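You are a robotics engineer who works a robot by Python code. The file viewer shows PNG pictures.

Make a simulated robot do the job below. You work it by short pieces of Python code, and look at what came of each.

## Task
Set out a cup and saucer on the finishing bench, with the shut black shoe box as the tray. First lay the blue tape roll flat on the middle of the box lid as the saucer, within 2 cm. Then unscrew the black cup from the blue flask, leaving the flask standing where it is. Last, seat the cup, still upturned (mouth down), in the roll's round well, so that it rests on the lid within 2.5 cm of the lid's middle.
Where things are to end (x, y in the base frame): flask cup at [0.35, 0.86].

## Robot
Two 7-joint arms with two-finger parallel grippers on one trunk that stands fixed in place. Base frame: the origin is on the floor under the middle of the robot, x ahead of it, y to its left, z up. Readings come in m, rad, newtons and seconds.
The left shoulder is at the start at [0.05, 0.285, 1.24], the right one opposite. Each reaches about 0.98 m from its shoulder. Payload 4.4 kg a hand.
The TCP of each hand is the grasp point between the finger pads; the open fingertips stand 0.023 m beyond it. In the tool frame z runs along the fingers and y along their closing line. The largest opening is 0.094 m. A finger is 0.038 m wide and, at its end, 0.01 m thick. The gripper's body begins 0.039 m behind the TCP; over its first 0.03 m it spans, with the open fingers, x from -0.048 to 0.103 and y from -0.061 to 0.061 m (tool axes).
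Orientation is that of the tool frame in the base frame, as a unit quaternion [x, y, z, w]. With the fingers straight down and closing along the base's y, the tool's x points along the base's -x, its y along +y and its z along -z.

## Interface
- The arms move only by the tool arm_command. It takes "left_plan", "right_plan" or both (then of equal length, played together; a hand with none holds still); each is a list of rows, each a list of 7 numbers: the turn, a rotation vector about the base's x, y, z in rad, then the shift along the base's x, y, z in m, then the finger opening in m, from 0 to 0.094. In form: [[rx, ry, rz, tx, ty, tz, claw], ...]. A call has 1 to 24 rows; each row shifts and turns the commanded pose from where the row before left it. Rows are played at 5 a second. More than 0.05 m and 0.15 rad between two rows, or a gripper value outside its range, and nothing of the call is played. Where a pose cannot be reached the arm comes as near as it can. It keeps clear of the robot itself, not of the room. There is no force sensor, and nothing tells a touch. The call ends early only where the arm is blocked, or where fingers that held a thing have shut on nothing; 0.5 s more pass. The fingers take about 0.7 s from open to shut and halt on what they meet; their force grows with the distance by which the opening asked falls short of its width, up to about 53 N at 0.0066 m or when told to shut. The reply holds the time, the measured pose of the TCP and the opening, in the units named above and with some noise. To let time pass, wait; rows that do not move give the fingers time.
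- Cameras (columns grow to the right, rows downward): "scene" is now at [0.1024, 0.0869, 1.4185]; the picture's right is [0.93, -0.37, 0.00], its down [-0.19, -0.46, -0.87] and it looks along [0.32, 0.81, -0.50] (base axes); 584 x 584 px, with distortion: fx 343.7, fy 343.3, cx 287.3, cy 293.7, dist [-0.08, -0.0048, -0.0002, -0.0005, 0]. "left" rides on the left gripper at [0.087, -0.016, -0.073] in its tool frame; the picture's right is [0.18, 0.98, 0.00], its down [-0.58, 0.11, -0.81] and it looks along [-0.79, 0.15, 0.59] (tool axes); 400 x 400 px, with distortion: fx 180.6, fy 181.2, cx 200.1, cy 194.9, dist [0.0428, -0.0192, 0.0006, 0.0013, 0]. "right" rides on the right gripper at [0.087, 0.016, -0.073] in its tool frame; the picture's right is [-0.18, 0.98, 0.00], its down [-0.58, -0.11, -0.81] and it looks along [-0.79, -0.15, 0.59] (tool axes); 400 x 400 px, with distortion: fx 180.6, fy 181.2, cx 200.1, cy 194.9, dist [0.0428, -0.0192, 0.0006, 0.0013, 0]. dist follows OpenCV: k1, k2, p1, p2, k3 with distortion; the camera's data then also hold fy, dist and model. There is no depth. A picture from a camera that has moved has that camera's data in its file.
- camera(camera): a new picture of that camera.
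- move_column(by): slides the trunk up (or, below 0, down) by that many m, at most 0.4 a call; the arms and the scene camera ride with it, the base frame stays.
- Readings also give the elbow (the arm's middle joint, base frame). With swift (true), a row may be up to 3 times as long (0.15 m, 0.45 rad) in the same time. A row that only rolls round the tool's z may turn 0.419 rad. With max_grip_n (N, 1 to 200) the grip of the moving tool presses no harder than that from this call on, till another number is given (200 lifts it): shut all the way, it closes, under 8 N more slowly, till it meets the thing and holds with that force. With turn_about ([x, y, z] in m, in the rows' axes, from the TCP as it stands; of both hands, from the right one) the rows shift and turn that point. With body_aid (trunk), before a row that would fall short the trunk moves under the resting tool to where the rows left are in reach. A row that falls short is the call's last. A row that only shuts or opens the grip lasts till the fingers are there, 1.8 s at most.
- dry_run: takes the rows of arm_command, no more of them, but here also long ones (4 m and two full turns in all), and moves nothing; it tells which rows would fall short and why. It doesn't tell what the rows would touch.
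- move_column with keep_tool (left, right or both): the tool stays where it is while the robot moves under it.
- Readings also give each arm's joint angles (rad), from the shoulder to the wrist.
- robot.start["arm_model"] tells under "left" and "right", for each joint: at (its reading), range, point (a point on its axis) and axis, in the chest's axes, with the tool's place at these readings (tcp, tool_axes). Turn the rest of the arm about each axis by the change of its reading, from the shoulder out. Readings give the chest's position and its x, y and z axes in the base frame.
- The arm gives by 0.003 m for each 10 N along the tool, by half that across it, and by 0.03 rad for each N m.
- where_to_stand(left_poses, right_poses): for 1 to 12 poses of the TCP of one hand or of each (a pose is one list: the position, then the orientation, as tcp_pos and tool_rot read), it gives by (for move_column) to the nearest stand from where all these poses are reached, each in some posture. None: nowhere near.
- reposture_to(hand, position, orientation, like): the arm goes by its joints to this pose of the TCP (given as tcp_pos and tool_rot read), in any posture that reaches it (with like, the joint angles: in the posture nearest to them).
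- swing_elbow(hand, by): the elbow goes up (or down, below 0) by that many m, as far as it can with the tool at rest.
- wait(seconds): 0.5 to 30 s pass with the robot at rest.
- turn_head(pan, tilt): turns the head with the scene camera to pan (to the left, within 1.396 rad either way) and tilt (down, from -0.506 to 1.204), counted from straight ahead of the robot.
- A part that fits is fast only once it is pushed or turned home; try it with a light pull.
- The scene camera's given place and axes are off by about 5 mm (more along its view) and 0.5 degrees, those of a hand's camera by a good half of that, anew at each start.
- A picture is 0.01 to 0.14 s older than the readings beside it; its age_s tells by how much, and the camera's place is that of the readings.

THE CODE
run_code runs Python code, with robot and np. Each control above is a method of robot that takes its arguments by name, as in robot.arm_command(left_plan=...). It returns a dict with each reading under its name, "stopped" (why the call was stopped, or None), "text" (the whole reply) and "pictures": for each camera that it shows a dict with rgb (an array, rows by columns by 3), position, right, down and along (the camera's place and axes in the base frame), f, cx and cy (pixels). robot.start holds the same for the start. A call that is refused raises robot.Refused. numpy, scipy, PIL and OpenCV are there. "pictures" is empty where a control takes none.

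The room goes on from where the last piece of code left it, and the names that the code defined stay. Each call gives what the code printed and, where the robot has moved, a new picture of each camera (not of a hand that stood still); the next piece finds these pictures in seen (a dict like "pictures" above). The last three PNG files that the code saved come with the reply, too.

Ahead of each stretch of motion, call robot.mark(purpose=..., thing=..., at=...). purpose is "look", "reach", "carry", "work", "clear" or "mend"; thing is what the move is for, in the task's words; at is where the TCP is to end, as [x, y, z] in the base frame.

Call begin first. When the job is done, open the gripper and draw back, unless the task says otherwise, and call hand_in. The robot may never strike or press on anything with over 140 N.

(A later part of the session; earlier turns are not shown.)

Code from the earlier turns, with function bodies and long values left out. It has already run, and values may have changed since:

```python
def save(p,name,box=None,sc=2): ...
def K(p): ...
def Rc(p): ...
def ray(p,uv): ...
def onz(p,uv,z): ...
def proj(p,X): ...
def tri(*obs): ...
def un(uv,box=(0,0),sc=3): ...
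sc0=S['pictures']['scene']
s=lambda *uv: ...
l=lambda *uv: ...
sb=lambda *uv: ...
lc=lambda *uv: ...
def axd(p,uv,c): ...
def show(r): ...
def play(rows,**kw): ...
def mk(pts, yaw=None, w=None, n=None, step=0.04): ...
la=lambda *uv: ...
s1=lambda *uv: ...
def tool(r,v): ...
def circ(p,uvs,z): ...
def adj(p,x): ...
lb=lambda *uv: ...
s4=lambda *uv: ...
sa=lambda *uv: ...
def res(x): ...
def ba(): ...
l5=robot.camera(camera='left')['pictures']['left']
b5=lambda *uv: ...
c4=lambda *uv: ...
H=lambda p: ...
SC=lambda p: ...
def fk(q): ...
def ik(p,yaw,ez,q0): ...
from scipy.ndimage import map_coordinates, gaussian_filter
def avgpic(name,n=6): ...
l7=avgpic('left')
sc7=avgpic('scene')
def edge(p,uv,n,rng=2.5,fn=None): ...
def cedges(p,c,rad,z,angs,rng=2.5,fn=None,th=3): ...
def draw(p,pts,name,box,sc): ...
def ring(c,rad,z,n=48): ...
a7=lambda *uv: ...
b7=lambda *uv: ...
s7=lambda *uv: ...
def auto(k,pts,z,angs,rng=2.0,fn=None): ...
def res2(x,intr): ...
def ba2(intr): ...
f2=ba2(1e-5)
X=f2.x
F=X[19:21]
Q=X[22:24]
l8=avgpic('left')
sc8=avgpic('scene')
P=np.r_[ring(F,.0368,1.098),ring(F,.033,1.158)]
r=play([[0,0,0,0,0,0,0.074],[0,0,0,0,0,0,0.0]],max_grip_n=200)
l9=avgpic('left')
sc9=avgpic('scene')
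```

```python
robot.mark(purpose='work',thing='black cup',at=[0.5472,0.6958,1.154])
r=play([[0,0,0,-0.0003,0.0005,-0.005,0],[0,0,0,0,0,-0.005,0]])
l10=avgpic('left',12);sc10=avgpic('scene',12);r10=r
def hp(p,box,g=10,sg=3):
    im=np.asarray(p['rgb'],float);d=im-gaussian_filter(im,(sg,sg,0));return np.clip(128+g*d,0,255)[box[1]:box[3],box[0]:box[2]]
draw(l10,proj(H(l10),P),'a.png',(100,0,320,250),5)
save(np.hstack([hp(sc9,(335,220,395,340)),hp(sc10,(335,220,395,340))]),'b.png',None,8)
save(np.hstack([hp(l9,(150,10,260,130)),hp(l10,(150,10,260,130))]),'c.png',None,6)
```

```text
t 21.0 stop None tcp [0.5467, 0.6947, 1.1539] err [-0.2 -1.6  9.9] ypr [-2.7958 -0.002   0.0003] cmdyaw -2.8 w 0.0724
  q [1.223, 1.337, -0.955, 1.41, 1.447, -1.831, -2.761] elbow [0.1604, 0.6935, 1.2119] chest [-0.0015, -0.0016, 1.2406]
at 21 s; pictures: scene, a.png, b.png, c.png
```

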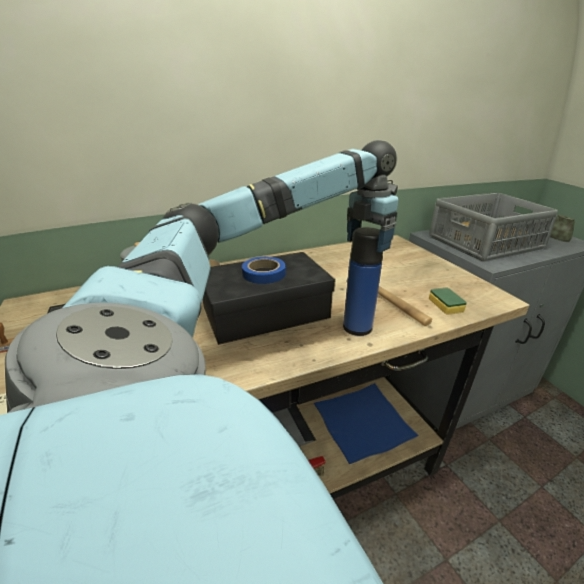

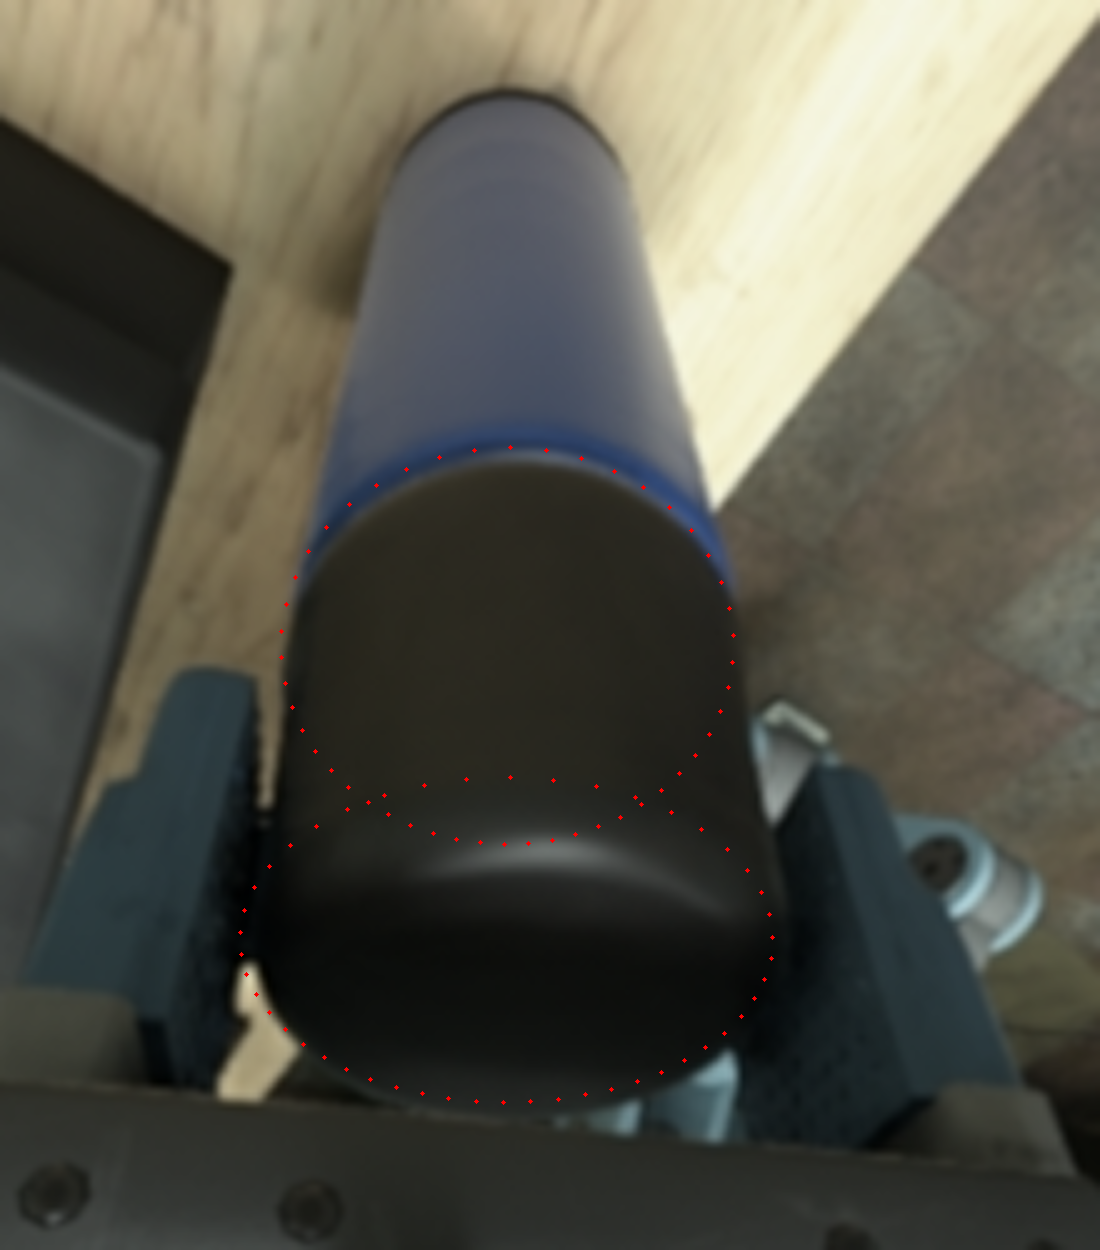

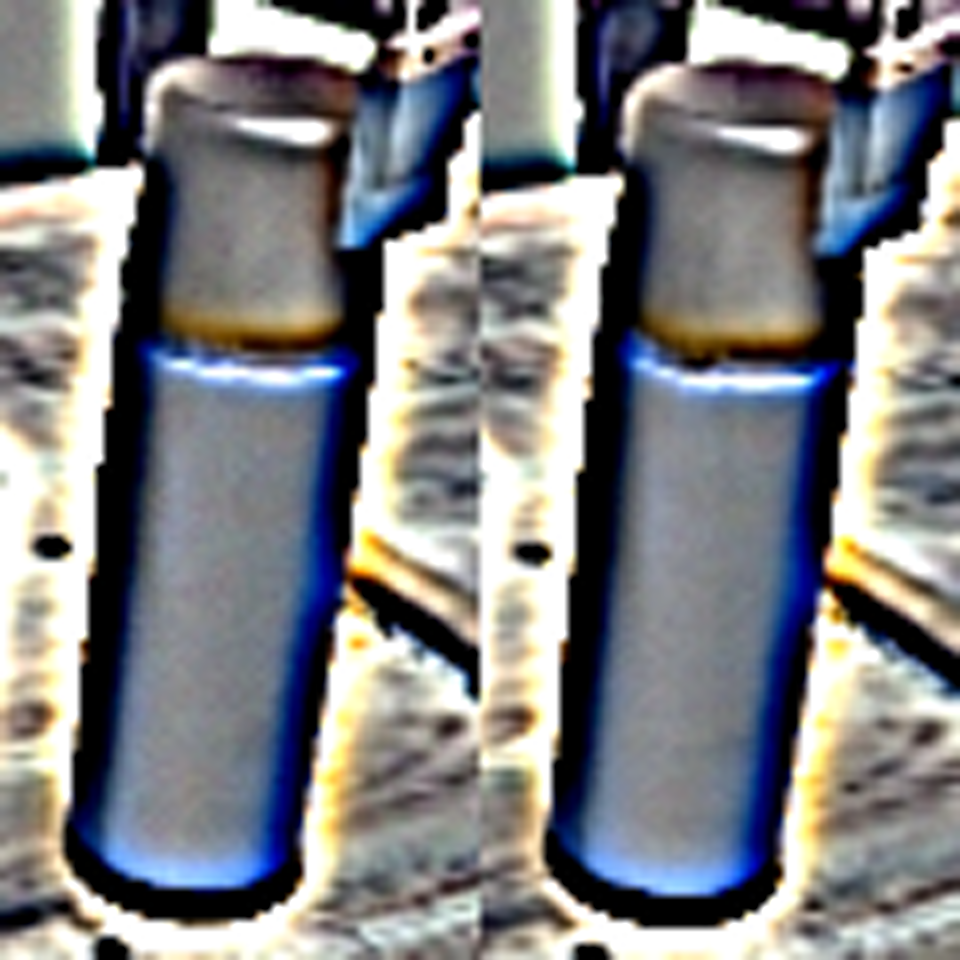

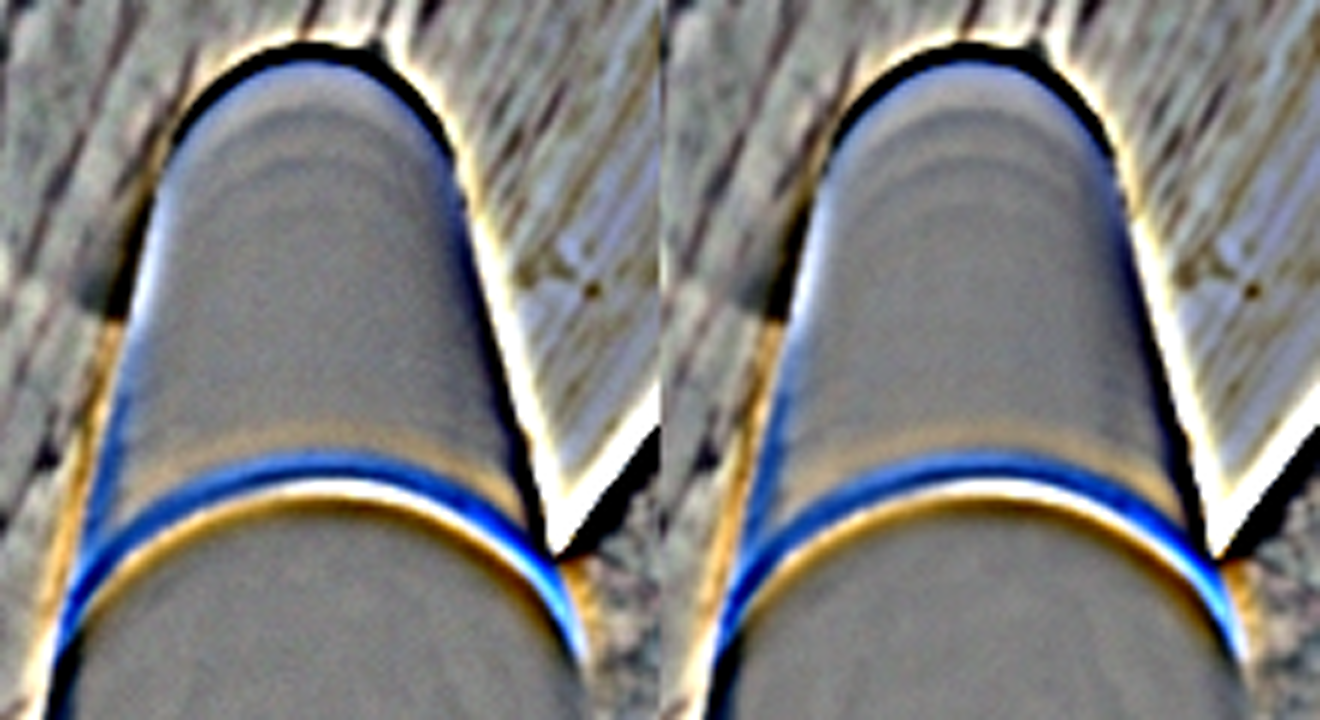

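```python
r=play([[0,0,0.10,0,0,0,0],[0,0,0.15,0,0,0,0],[0,0,0.15,0,0,0,0]])
l11=avgpic('left',12);sc11=avgpic('scene',12);r11=r
draw(l11,proj(H(l11),P),'a.png',(100,0,320,250),5)
d=np.clip(128+10*(sc11['rgb']-sc10['rgb']),0,255)
save(d,'b.png',(325,215,405,345),8)
```

```text
t 22.0 stop None tcp [0.5469, 0.6961, 1.1539] err [ 0.  -0.2  9.9] ypr [-2.4114 -0.0021 -0.0056] cmdyaw -2.4 w 0.0724
  q [1.21, 1.335, -0.935, 1.41, 1.447, -1.834, -2.379] elbow [0.1625, 0.6901, 1.2135] chest [-0.0018, -0.0017, 1.2402]
at 22 s; pictures: scene, left, a.png, b.png
```

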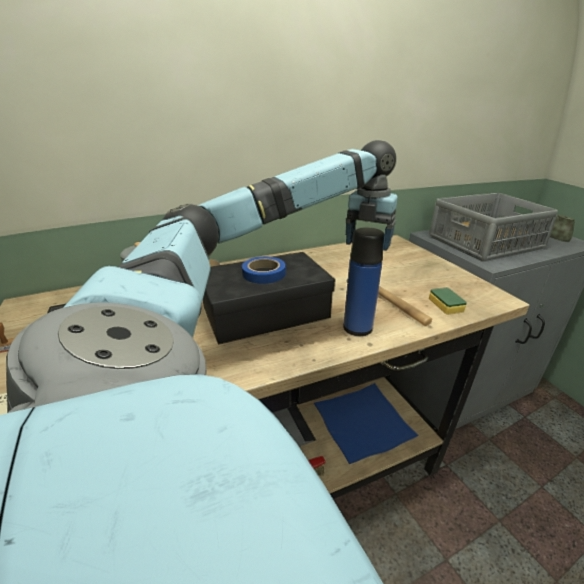

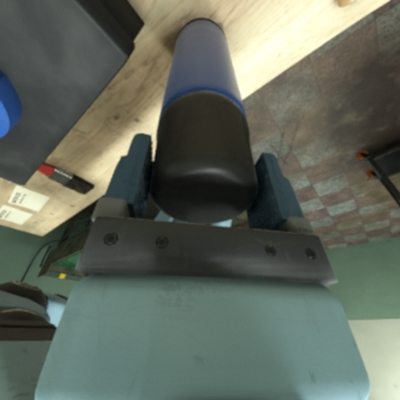

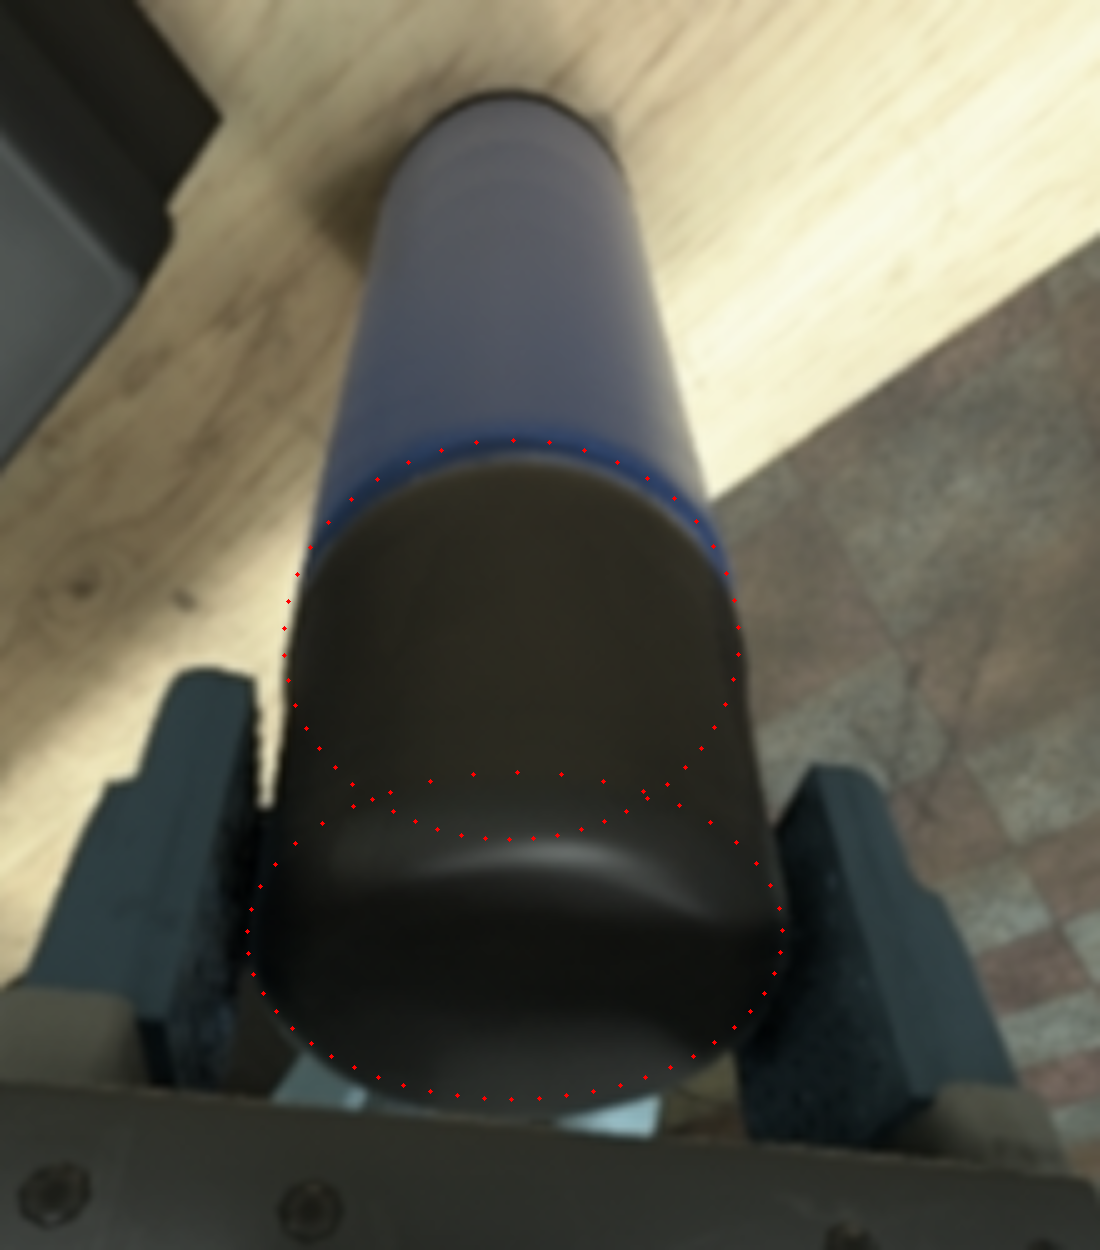

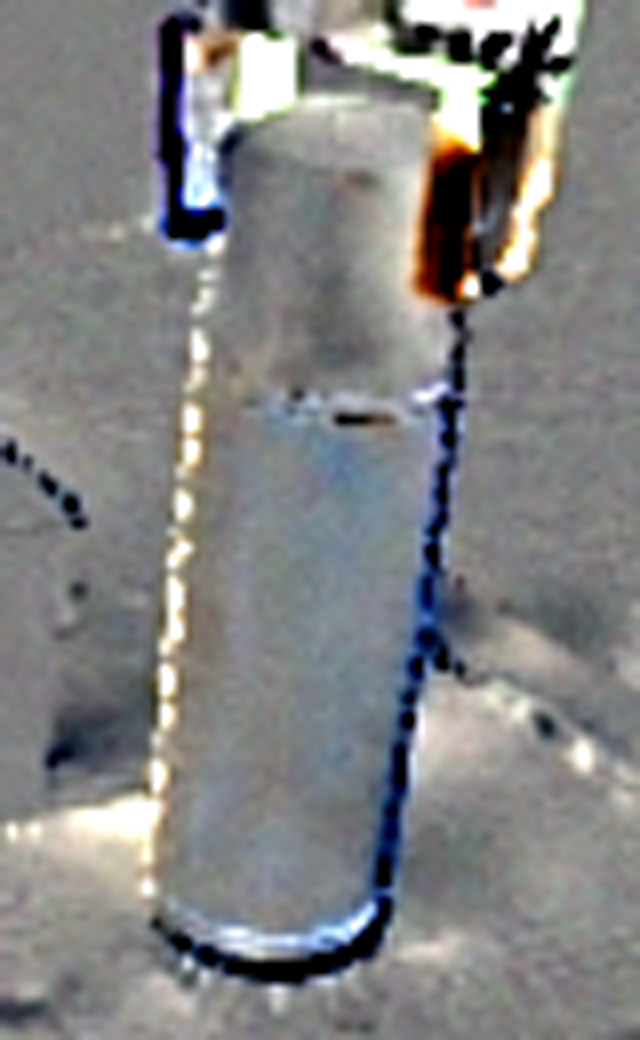

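```python
sc11=avgpic('scene',40);l11=avgpic('left',40)
def unwrap(p,c,rad,zs,angs):
    A,Z=np.meshgrid(angs,zs);Pn=np.c_[c[0]+rad*np.cos(A).ravel(),c[1]+rad*np.sin(A).ravel(),Z.ravel()];u=proj(p,Pn)
    im=np.asarray(p['rgb'],float);return np.stack([map_coordinates(im[...,k],[u[:,1],u[:,0]],order=1).reshape(A.shape) for k in range(3)],-1)
a0=np.arctan2(0.087-F[1],0.102-F[0]);angs=a0+np.linspace(-1.1,1.1,56);zs=np.linspace(1.08,0.915,110)
U=[unwrap(SC(p),F,.0372,zs,angs).mean(-1) for p in (sc7,sc8,sc9,sc10,sc11)]
def nrm(u):
    u=np.log(u);u=u-u.mean(0,keepdims=True);u=u-u.mean(1,keepdims=True);return gaussian_filter(u,1.5)
save(np.clip(128+2500*np.hstack([np.pad(nrm(u),((0,0),(2,2))) for u in U]),0,255),'a.png',None,5)
save(np.clip(128+2500*np.hstack([np.pad(gaussian_filter(np.log(U[i+1]/U[i])-np.log(U[i+1]/U[i]).mean(),1.5),((0,0),(2,2))) for i in range(4)]),0,255),'b.png',None,5)
save(np.hstack([hp(l10,(150,10,260,130),20,5),hp(l11,(150,10,260,130),20,5)]),'c.png',None,6)
```

```text
at 22 s; pictures: a.png, b.png, c.png
```

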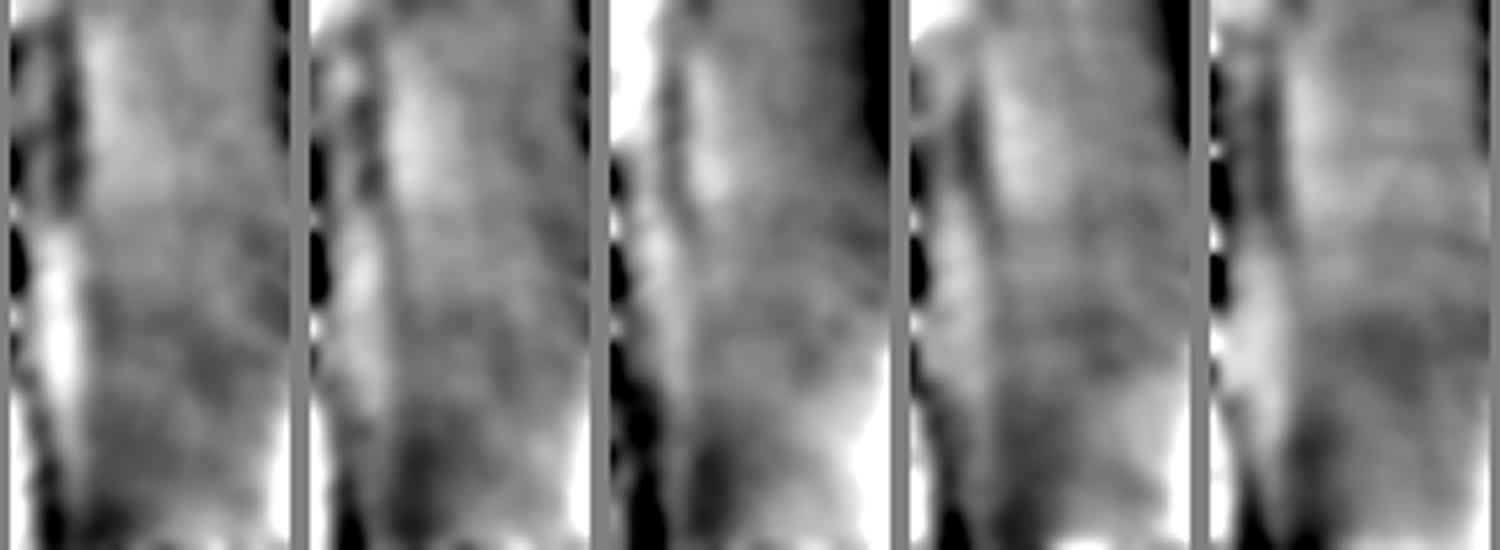

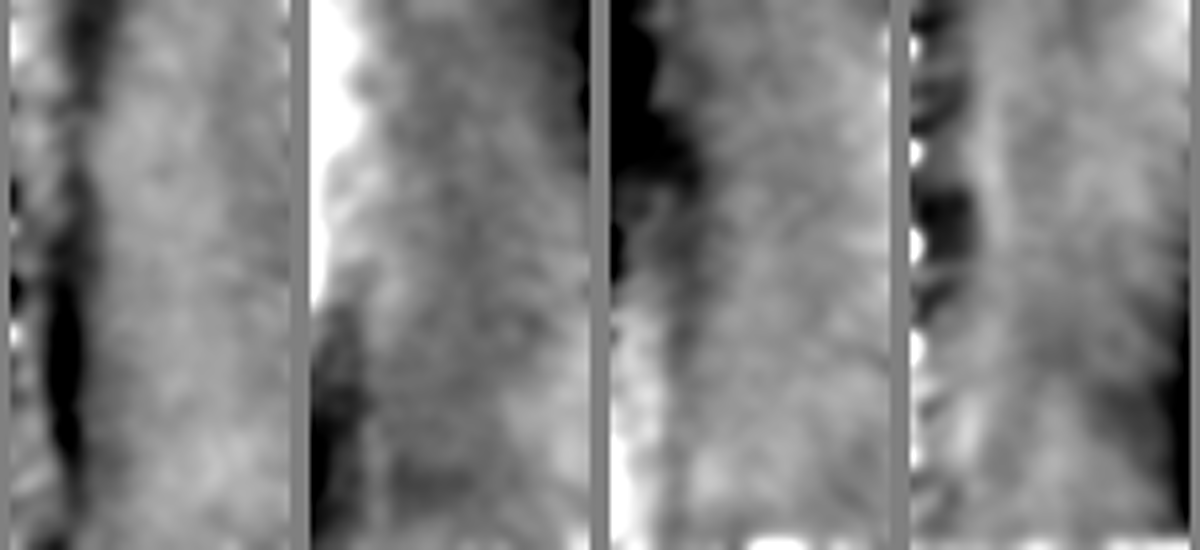

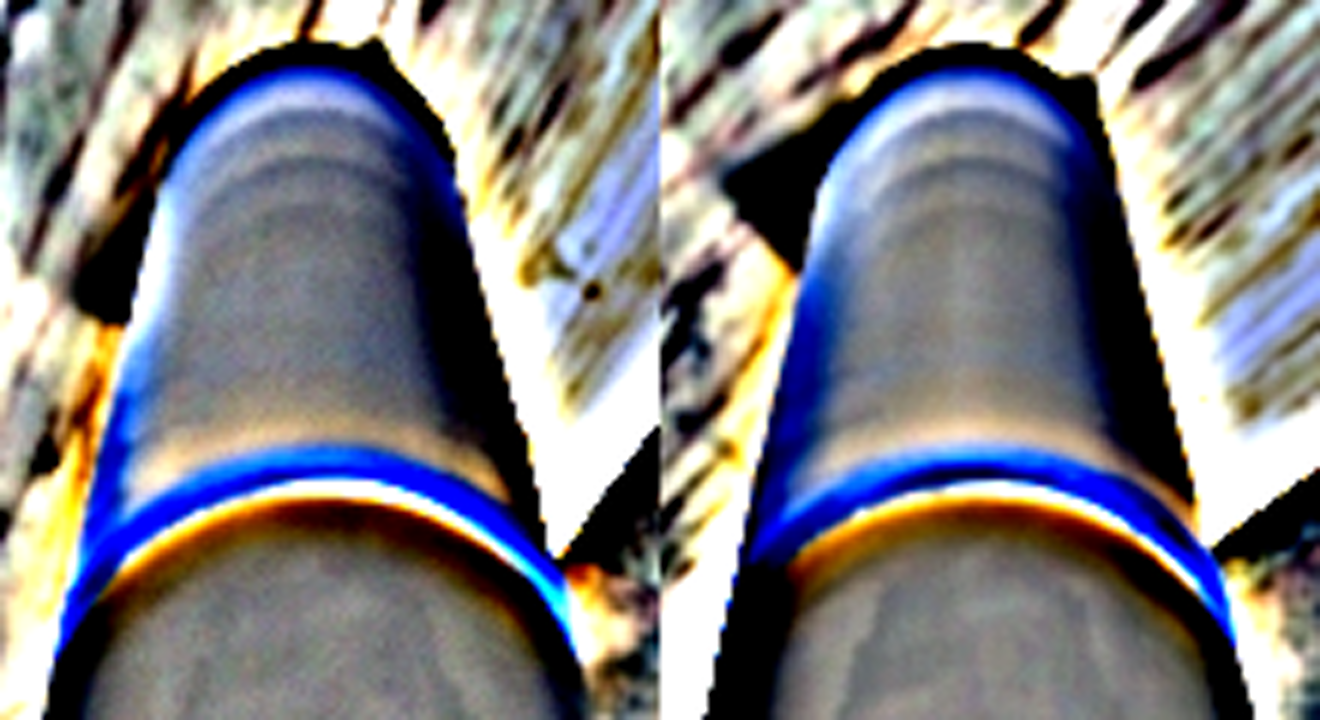

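```python
def prof(p,c0=200,c1=208,r0=80,r1=98): return np.asarray(p['rgb'],float)[r0:r1,c0:c1].mean(1)
for nme,p in (('8',l8),('9',l9),('10',l10),('11',l11)):
    a=prof(p);print(nme,'R',a[:,0].round(0));print(nme,'B',a[:,2].round(0))
for nme,p in (('8',l8),('9',l9),('10',l10),('11',l11)):
    a=prof(p,199,205,13,24);print(nme,'R',a[:,0].round(0))
save(np.vstack([np.clip(p['rgb'][72:125,150:255]*2,0,255) for p in (l10,l11)]),'a.png',None,10)
save(np.vstack([np.clip(p['rgb'][250:275,345:390]*2.5,0,255) for p in (sc8,sc10,sc11)]),'b.png',None,14)
```

```text
8 R [71. 70. 67. 63. 59. 54. 50. 45. 42. 54. 73. 77. 65. 54. 49. 47. 46. 45.]
8 B [ 97.  97.  97.  97.  99. 102. 102.  95.  86.  89.  97.  88.  63.  44.  36.  34.  34.  33.]
9 R [70. 69. 67. 64. 59. 54. 51. 47. 42. 50. 69. 77. 68. 56. 50. 47. 46. 45.]
9 B [ 95.  95.  96.  96.  98. 101. 104.  99.  88.  86.  94.  89.  67.  47.  37.  34.  34.  33.]
10 R [71. 69. 67. 64. 59. 55. 51. 47. 42. 51. 71. 78. 68. 55. 50. 47. 46. 45.]
10 B [ 97.  97.  97.  97.  98. 101. 104. 100.  89.  87.  96.  92.  68.  47.  37.  34.  33.  33.]
11 R [75. 74. 72. 69. 64. 59. 53. 44. 38. 42. 57. 69. 67. 59. 53. 50. 48. 47.]
11 B [95. 95. 95. 96. 96. 98. 96. 87. 75. 72. 78. 78. 64. 48. 39. 36. 35. 35.]
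8 R [147. 141. 137. 126.  92.  55.  61.  81.  88.  90.  92.]
9 R [146. 141. 137. 125.  91.  55.  60.  80.  87.  89.  91.]
10 R [147. 141. 137. 126.  94.  56.  58.  79.  87.  89.  91.]
11 R [144. 140. 138. 131. 106.  65.  52.  74.  84.  87.  90.]
at 22 s; pictures: a.png, b.png
```

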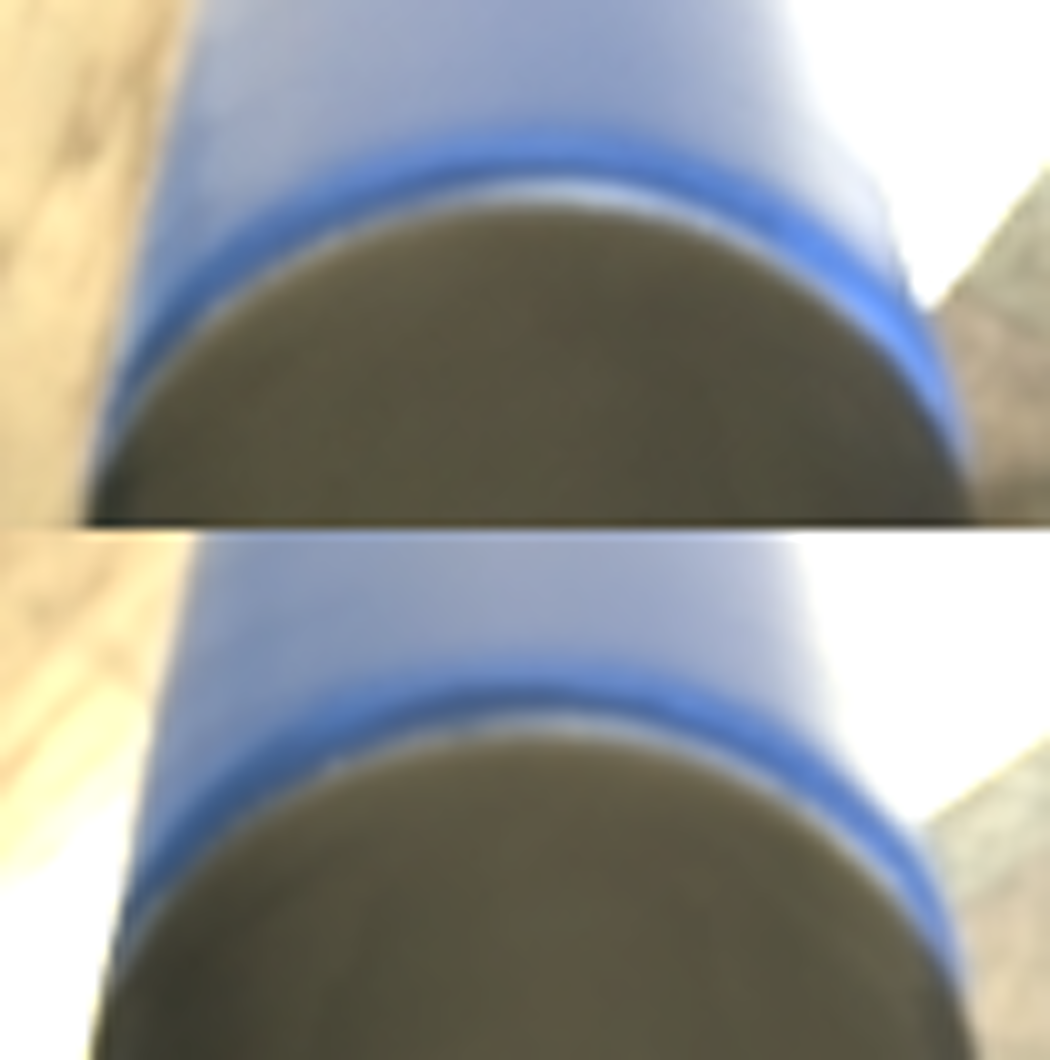

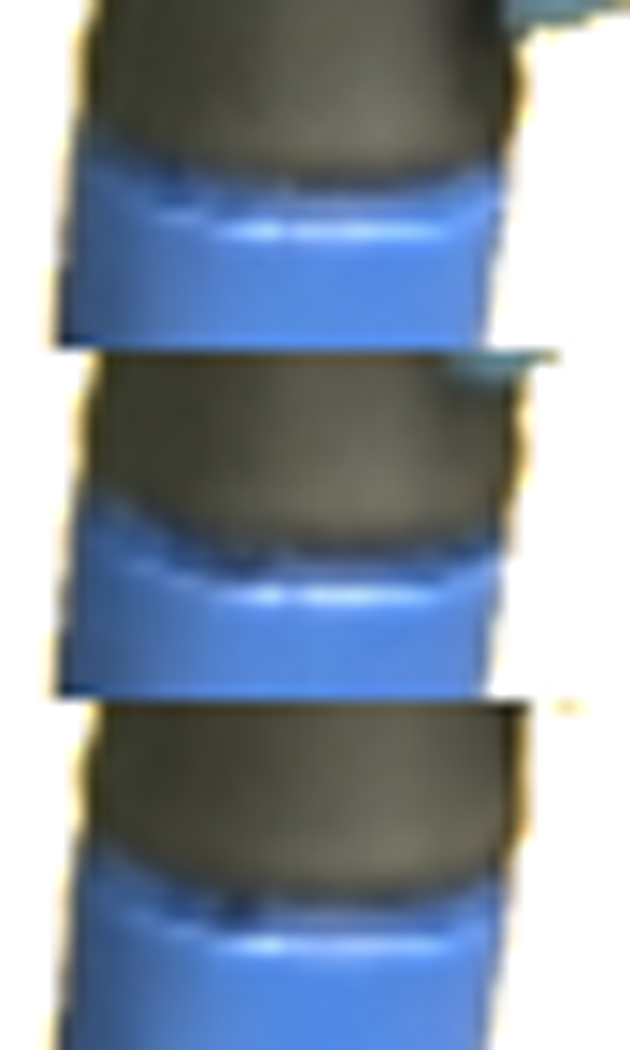

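```python
r=play([[0,0,0,0,0,-0.006,0],[0,0,0.11,0,0,0,0]])
l12=avgpic('left',20);sc12=avgpic('scene',30);r12=r
print(r['text'])
draw(l12,proj(H(l12),P),'a.png',(100,0,320,250),5)
for nme,p in (('11',l11),('12',l12)):
    a=prof(p);print(nme,'R',a[:,0].round(0));print(nme,'B',a[:,2].round(0));print(prof(p,199,205,13,24)[:,0].round())
```

```text
t 22.8 stop None tcp [0.5445, 0.6946, 1.1531] err [-2.4 -1.7 15.1] ypr [-2.3011 -0.0026 -0.001 ] cmdyaw -2.29 w 0.0724
  q [1.244, 1.344, -0.986, 1.414, 1.461, -1.82, -2.269] elbow [0.1557, 0.6923, 1.2156] chest [-0.0024, -0.0035, 1.2405]
time: 22.8
left_tcp_pos: [0.5445, 0.6946, 1.1531]
left_tool_rot: [0.913, 0.408, 0.001, 0.001]
left_gripper_width: 0.0724
left_joint angles: [1.244, 1.344, -0.986, 1.414, 1.461, -1.82, -2.269]
left_elbow: [0.1557, 0.6923, 1.2156]
right_tcp_pos: [0.4244, 0.0596, 1.347]
right_tool_rot: [0.0, 1.0, 0.002, 0.002]
right_gripper_width: 0.0941
right_joint angles: [1.95, 0.136, -1.311, 1.674, -1.152, 1.822, -1.499]
right_elbow: [0.4372, -0.3243, 1.3989]
left joints allow a turn about the tool's z of: [0.698, -5.236]
trunk travel left (down, up): [-0.32, 0.244]
chest position: [-0.0024, -0.0035, 1.2405]
chest axes: [[1.0, 0.0, 0.003], [0.0, 1.0, 0.0032], [-0.003, -0.0032, 1.0]]
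head pan, tilt: [1.189, 0.518]
11 R [75. 74. 72. 69. 64. 59. 53. 44. 38. 42. 57. 69. 67. 59. 53. 50. 48. 47.]
11 B [95. 95. 95. 96. 96. 98. 96. 87. 75. 72. 78. 78. 64. 48. 39. 36. 35. 35.]
[144. 140. 138. 131. 106.  65.  52.  74.  84.  87.  90.]
12 R [75. 74. 72. 68. 64. 59. 52. 43. 36. 39. 51. 64. 65. 58. 52. 48. 46. 45.]
12 B [94. 94. 94. 94. 95. 96. 93. 82. 70. 66. 70. 71. 61. 47. 38. 35. 34. 33.]
[137. 134. 132. 126. 102.  63.  48.  70.  81.  84.  86.]
at 23 s; pictures: scene, left, a.png
```

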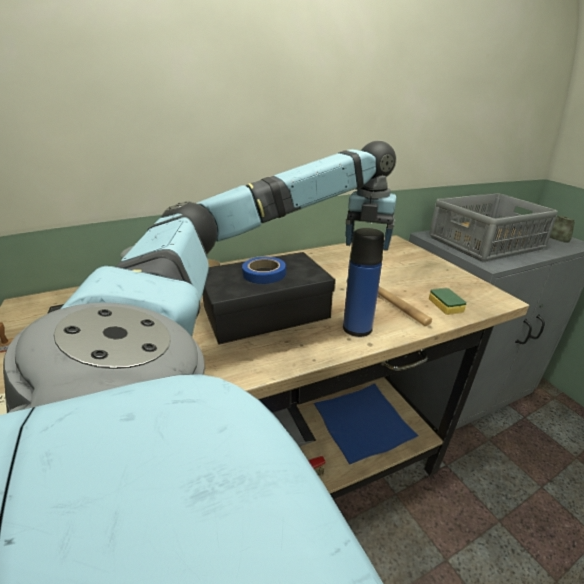

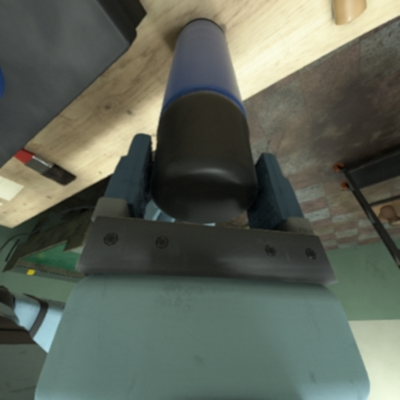

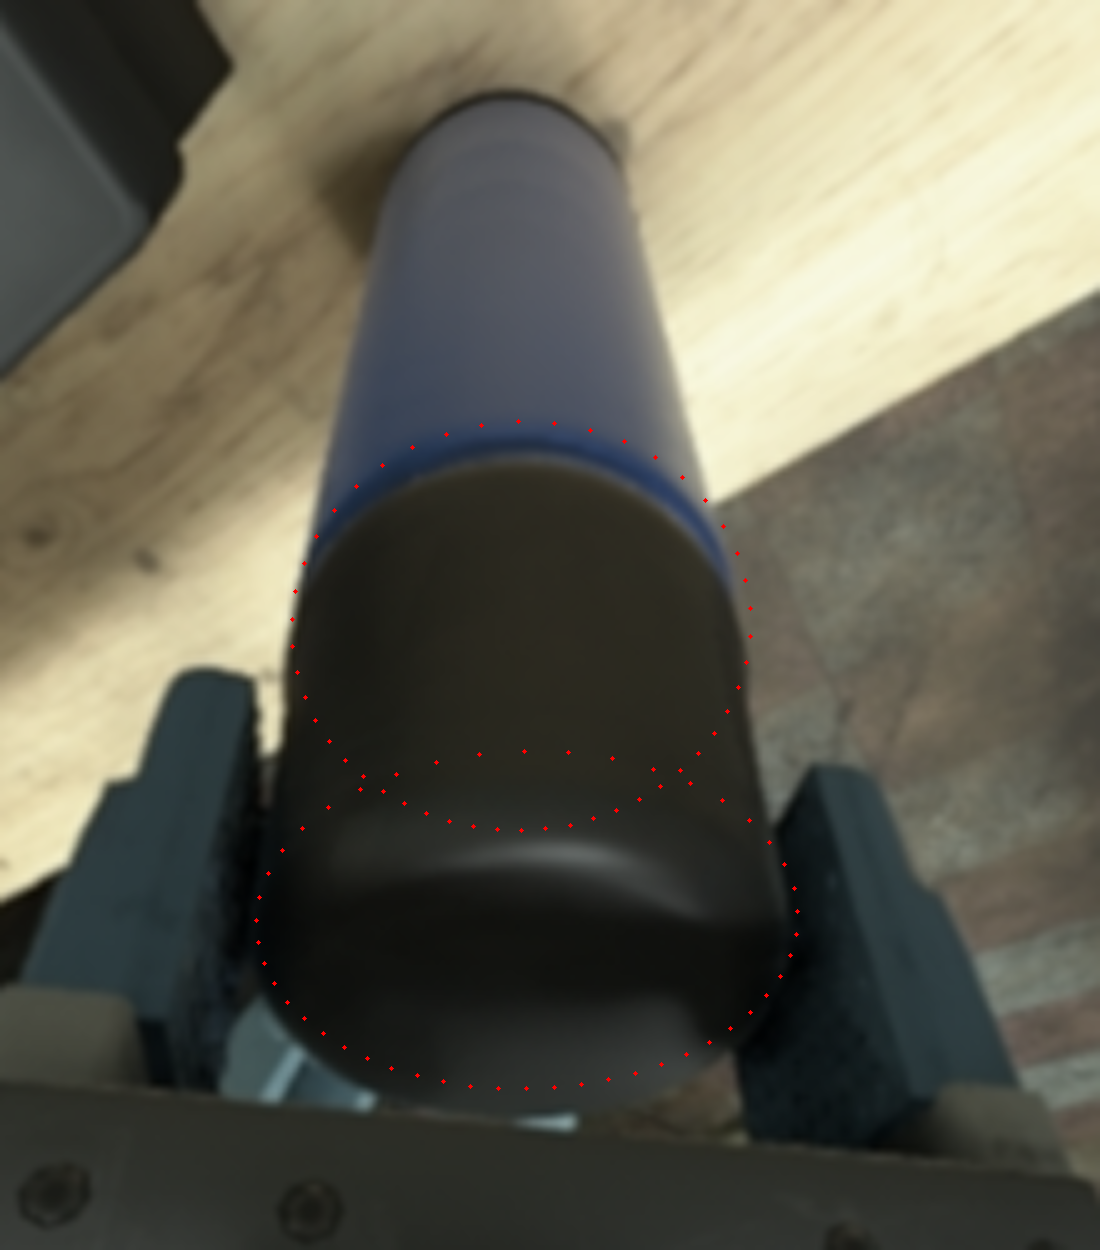

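```python
r=play([[0,0,0.149,0,0,0,0]]*5+[[0,0,0.149,0,0,0.001,0]]*7)
l13=avgpic('left',12);sc13=avgpic('scene',12);r13=r
draw(l13,proj(H(l13),P),'a.png',(100,0,320,250),5)
for nme,p in (('11',l11),('13',l13)):
    a=prof(p);print(nme,'R',a[:,0].round(0));print(nme,'B',a[:,2].round(0));print(prof(p,199,205,13,24)[:,0].round())
save(np.hstack([np.clip(p['rgb'][220:340,340:390]*1.6,0,255) for p in (sc10,sc11,sc13)]),'b.png',None,9)
```

```text
t 25.6 stop None tcp [0.5467, 0.6954, 1.1542] err [-0.2 -0.9  9.2] ypr [-0.5118 -0.0035  0.0053] cmdyaw -0.502 w 0.0724
  q [1.208, 1.339, -0.935, 1.415, 1.44, -1.833, -0.48] elbow [0.1586, 0.6937, 1.2125] chest [-0.0009, -0.0018, 1.2408]
11 R [75. 74. 72. 69. 64. 59. 53. 44. 38. 42. 57. 69. 67. 59. 53. 50. 48. 47.]
11 B [95. 95. 95. 96. 96. 98. 96. 87. 75. 72. 78. 78. 64. 48. 39. 36. 35. 35.]
[144. 140. 138. 131. 106.  65.  52.  74.  84.  87.  90.]
13 R [64. 64. 62. 59. 54. 46. 37. 30. 25. 22. 24. 37. 51. 48. 40. 35. 34. 32.]
13 B [74. 74. 74. 74. 72. 67. 60. 53. 48. 42. 38. 41. 45. 37. 28. 25. 24. 23.]
[104.  96.  89.  80.  67.  43.  34.  53.  66.  70.  72.]
at 26 s; pictures: scene, left, a.png, b.png
```

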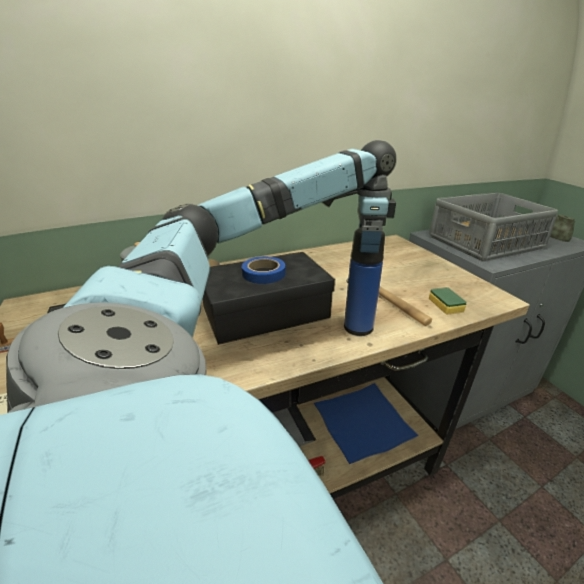

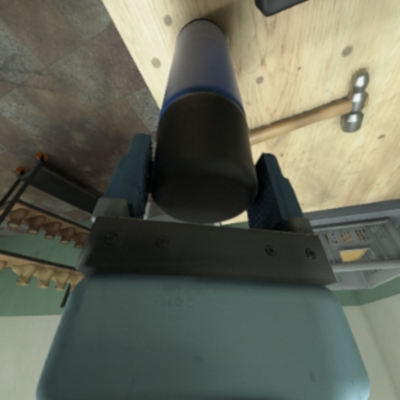

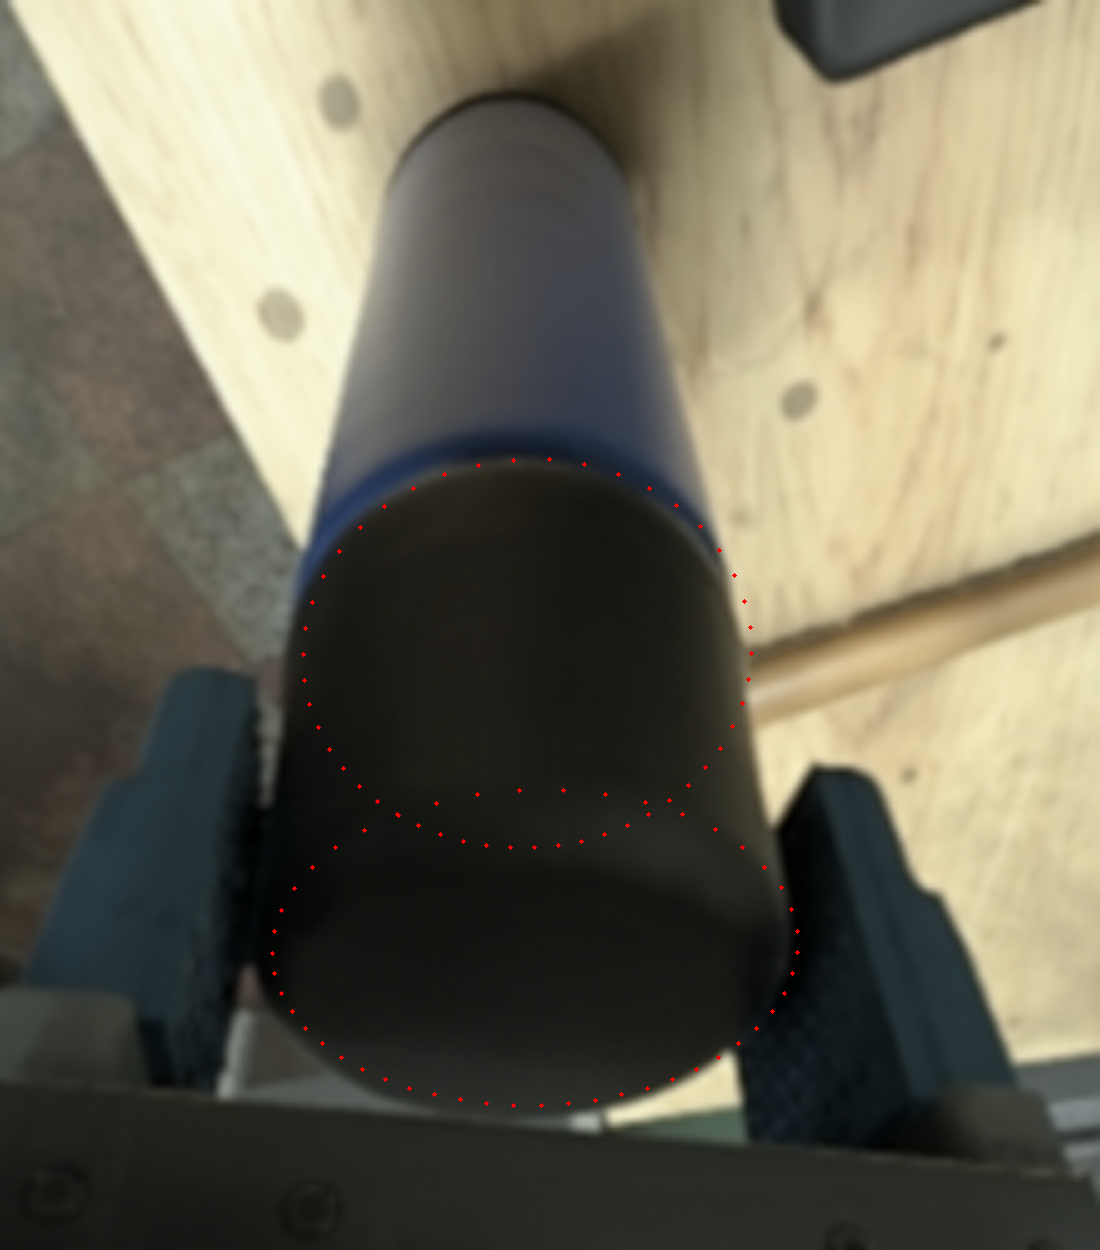

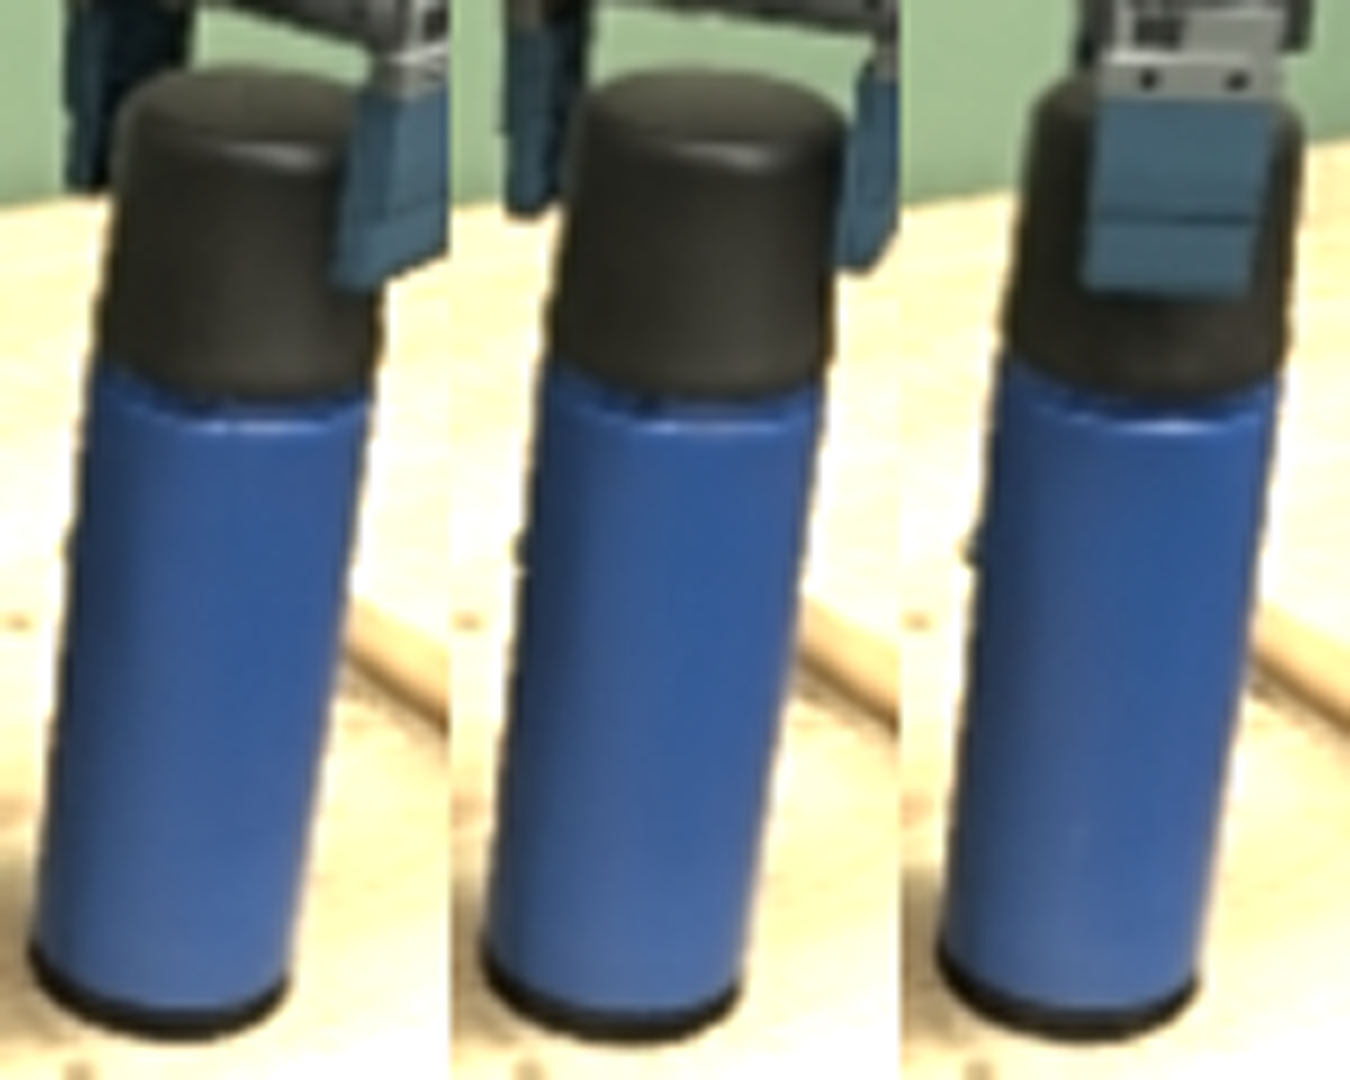

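```python
def sprof(p):
    im=np.asarray(p['rgb'],float);a=im[259:272,364:370].mean(1);b=im[329:339,355:361].mean(1)
    v=a[:,2]-a[:,0];print('rim B-R',v.round(0),'R',a[:,0].round(0),'base',b[:,0].round(0))
for p in (sc10,sc11,sc12,sc13): sprof(p)
sc13=avgpic('scene',40)
U=[unwrap(SC(p),F,.0372,zs,angs).mean(-1) for p in (sc8,sc10,sc11,sc12,sc13)]
save(np.clip(128+2500*np.hstack([np.pad(nrm(u),((0,0),(2,2))) for u in U]),0,255),'a.png',None,5)
save(np.hstack([hp(p,(340,255,390,340),20,2) for p in (sc10,sc11,sc12,sc13)]),'b.png',None,8)
```

```text
rim B-R [-6. -6. -6. -4.  1. 12. 26. 38. 47. 53. 55. 55. 55.] R [40. 42. 40. 35. 30. 27. 32. 38. 66. 44. 35. 34. 34.] base [ 48.  50.  50.  28.  25.  25.  66. 158. 201. 203.]
rim B-R [-5. -5. -5. -4.  1. 13. 28. 39. 47. 54. 58. 59. 59.] R [37. 39. 39. 35. 30. 29. 36. 38. 60. 43. 34. 32. 32.] base [ 49.  51.  53.  36.  30.  27.  47. 129. 189. 204.]
rim B-R [-5. -6. -6. -5. -1.  9. 26. 41. 51. 59. 61. 60. 59.] R [36. 38. 39. 37. 32. 28. 30. 27. 30. 58. 41. 32. 32.] base [ 48.  49.  51.  47.  32.  30.  32.  76. 160. 203.]
rim B-R [-4. -4. -4. -2.  3. 13. 25. 37. 48. 53. 53. 52. 51.] R [27. 29. 29. 26. 23. 21. 19. 28. 63. 38. 30. 30. 30.] base [ 50.  52.  51.  33.  31.  30.  67. 151. 194. 200.]
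at 26 s; pictures: a.png, b.png
```

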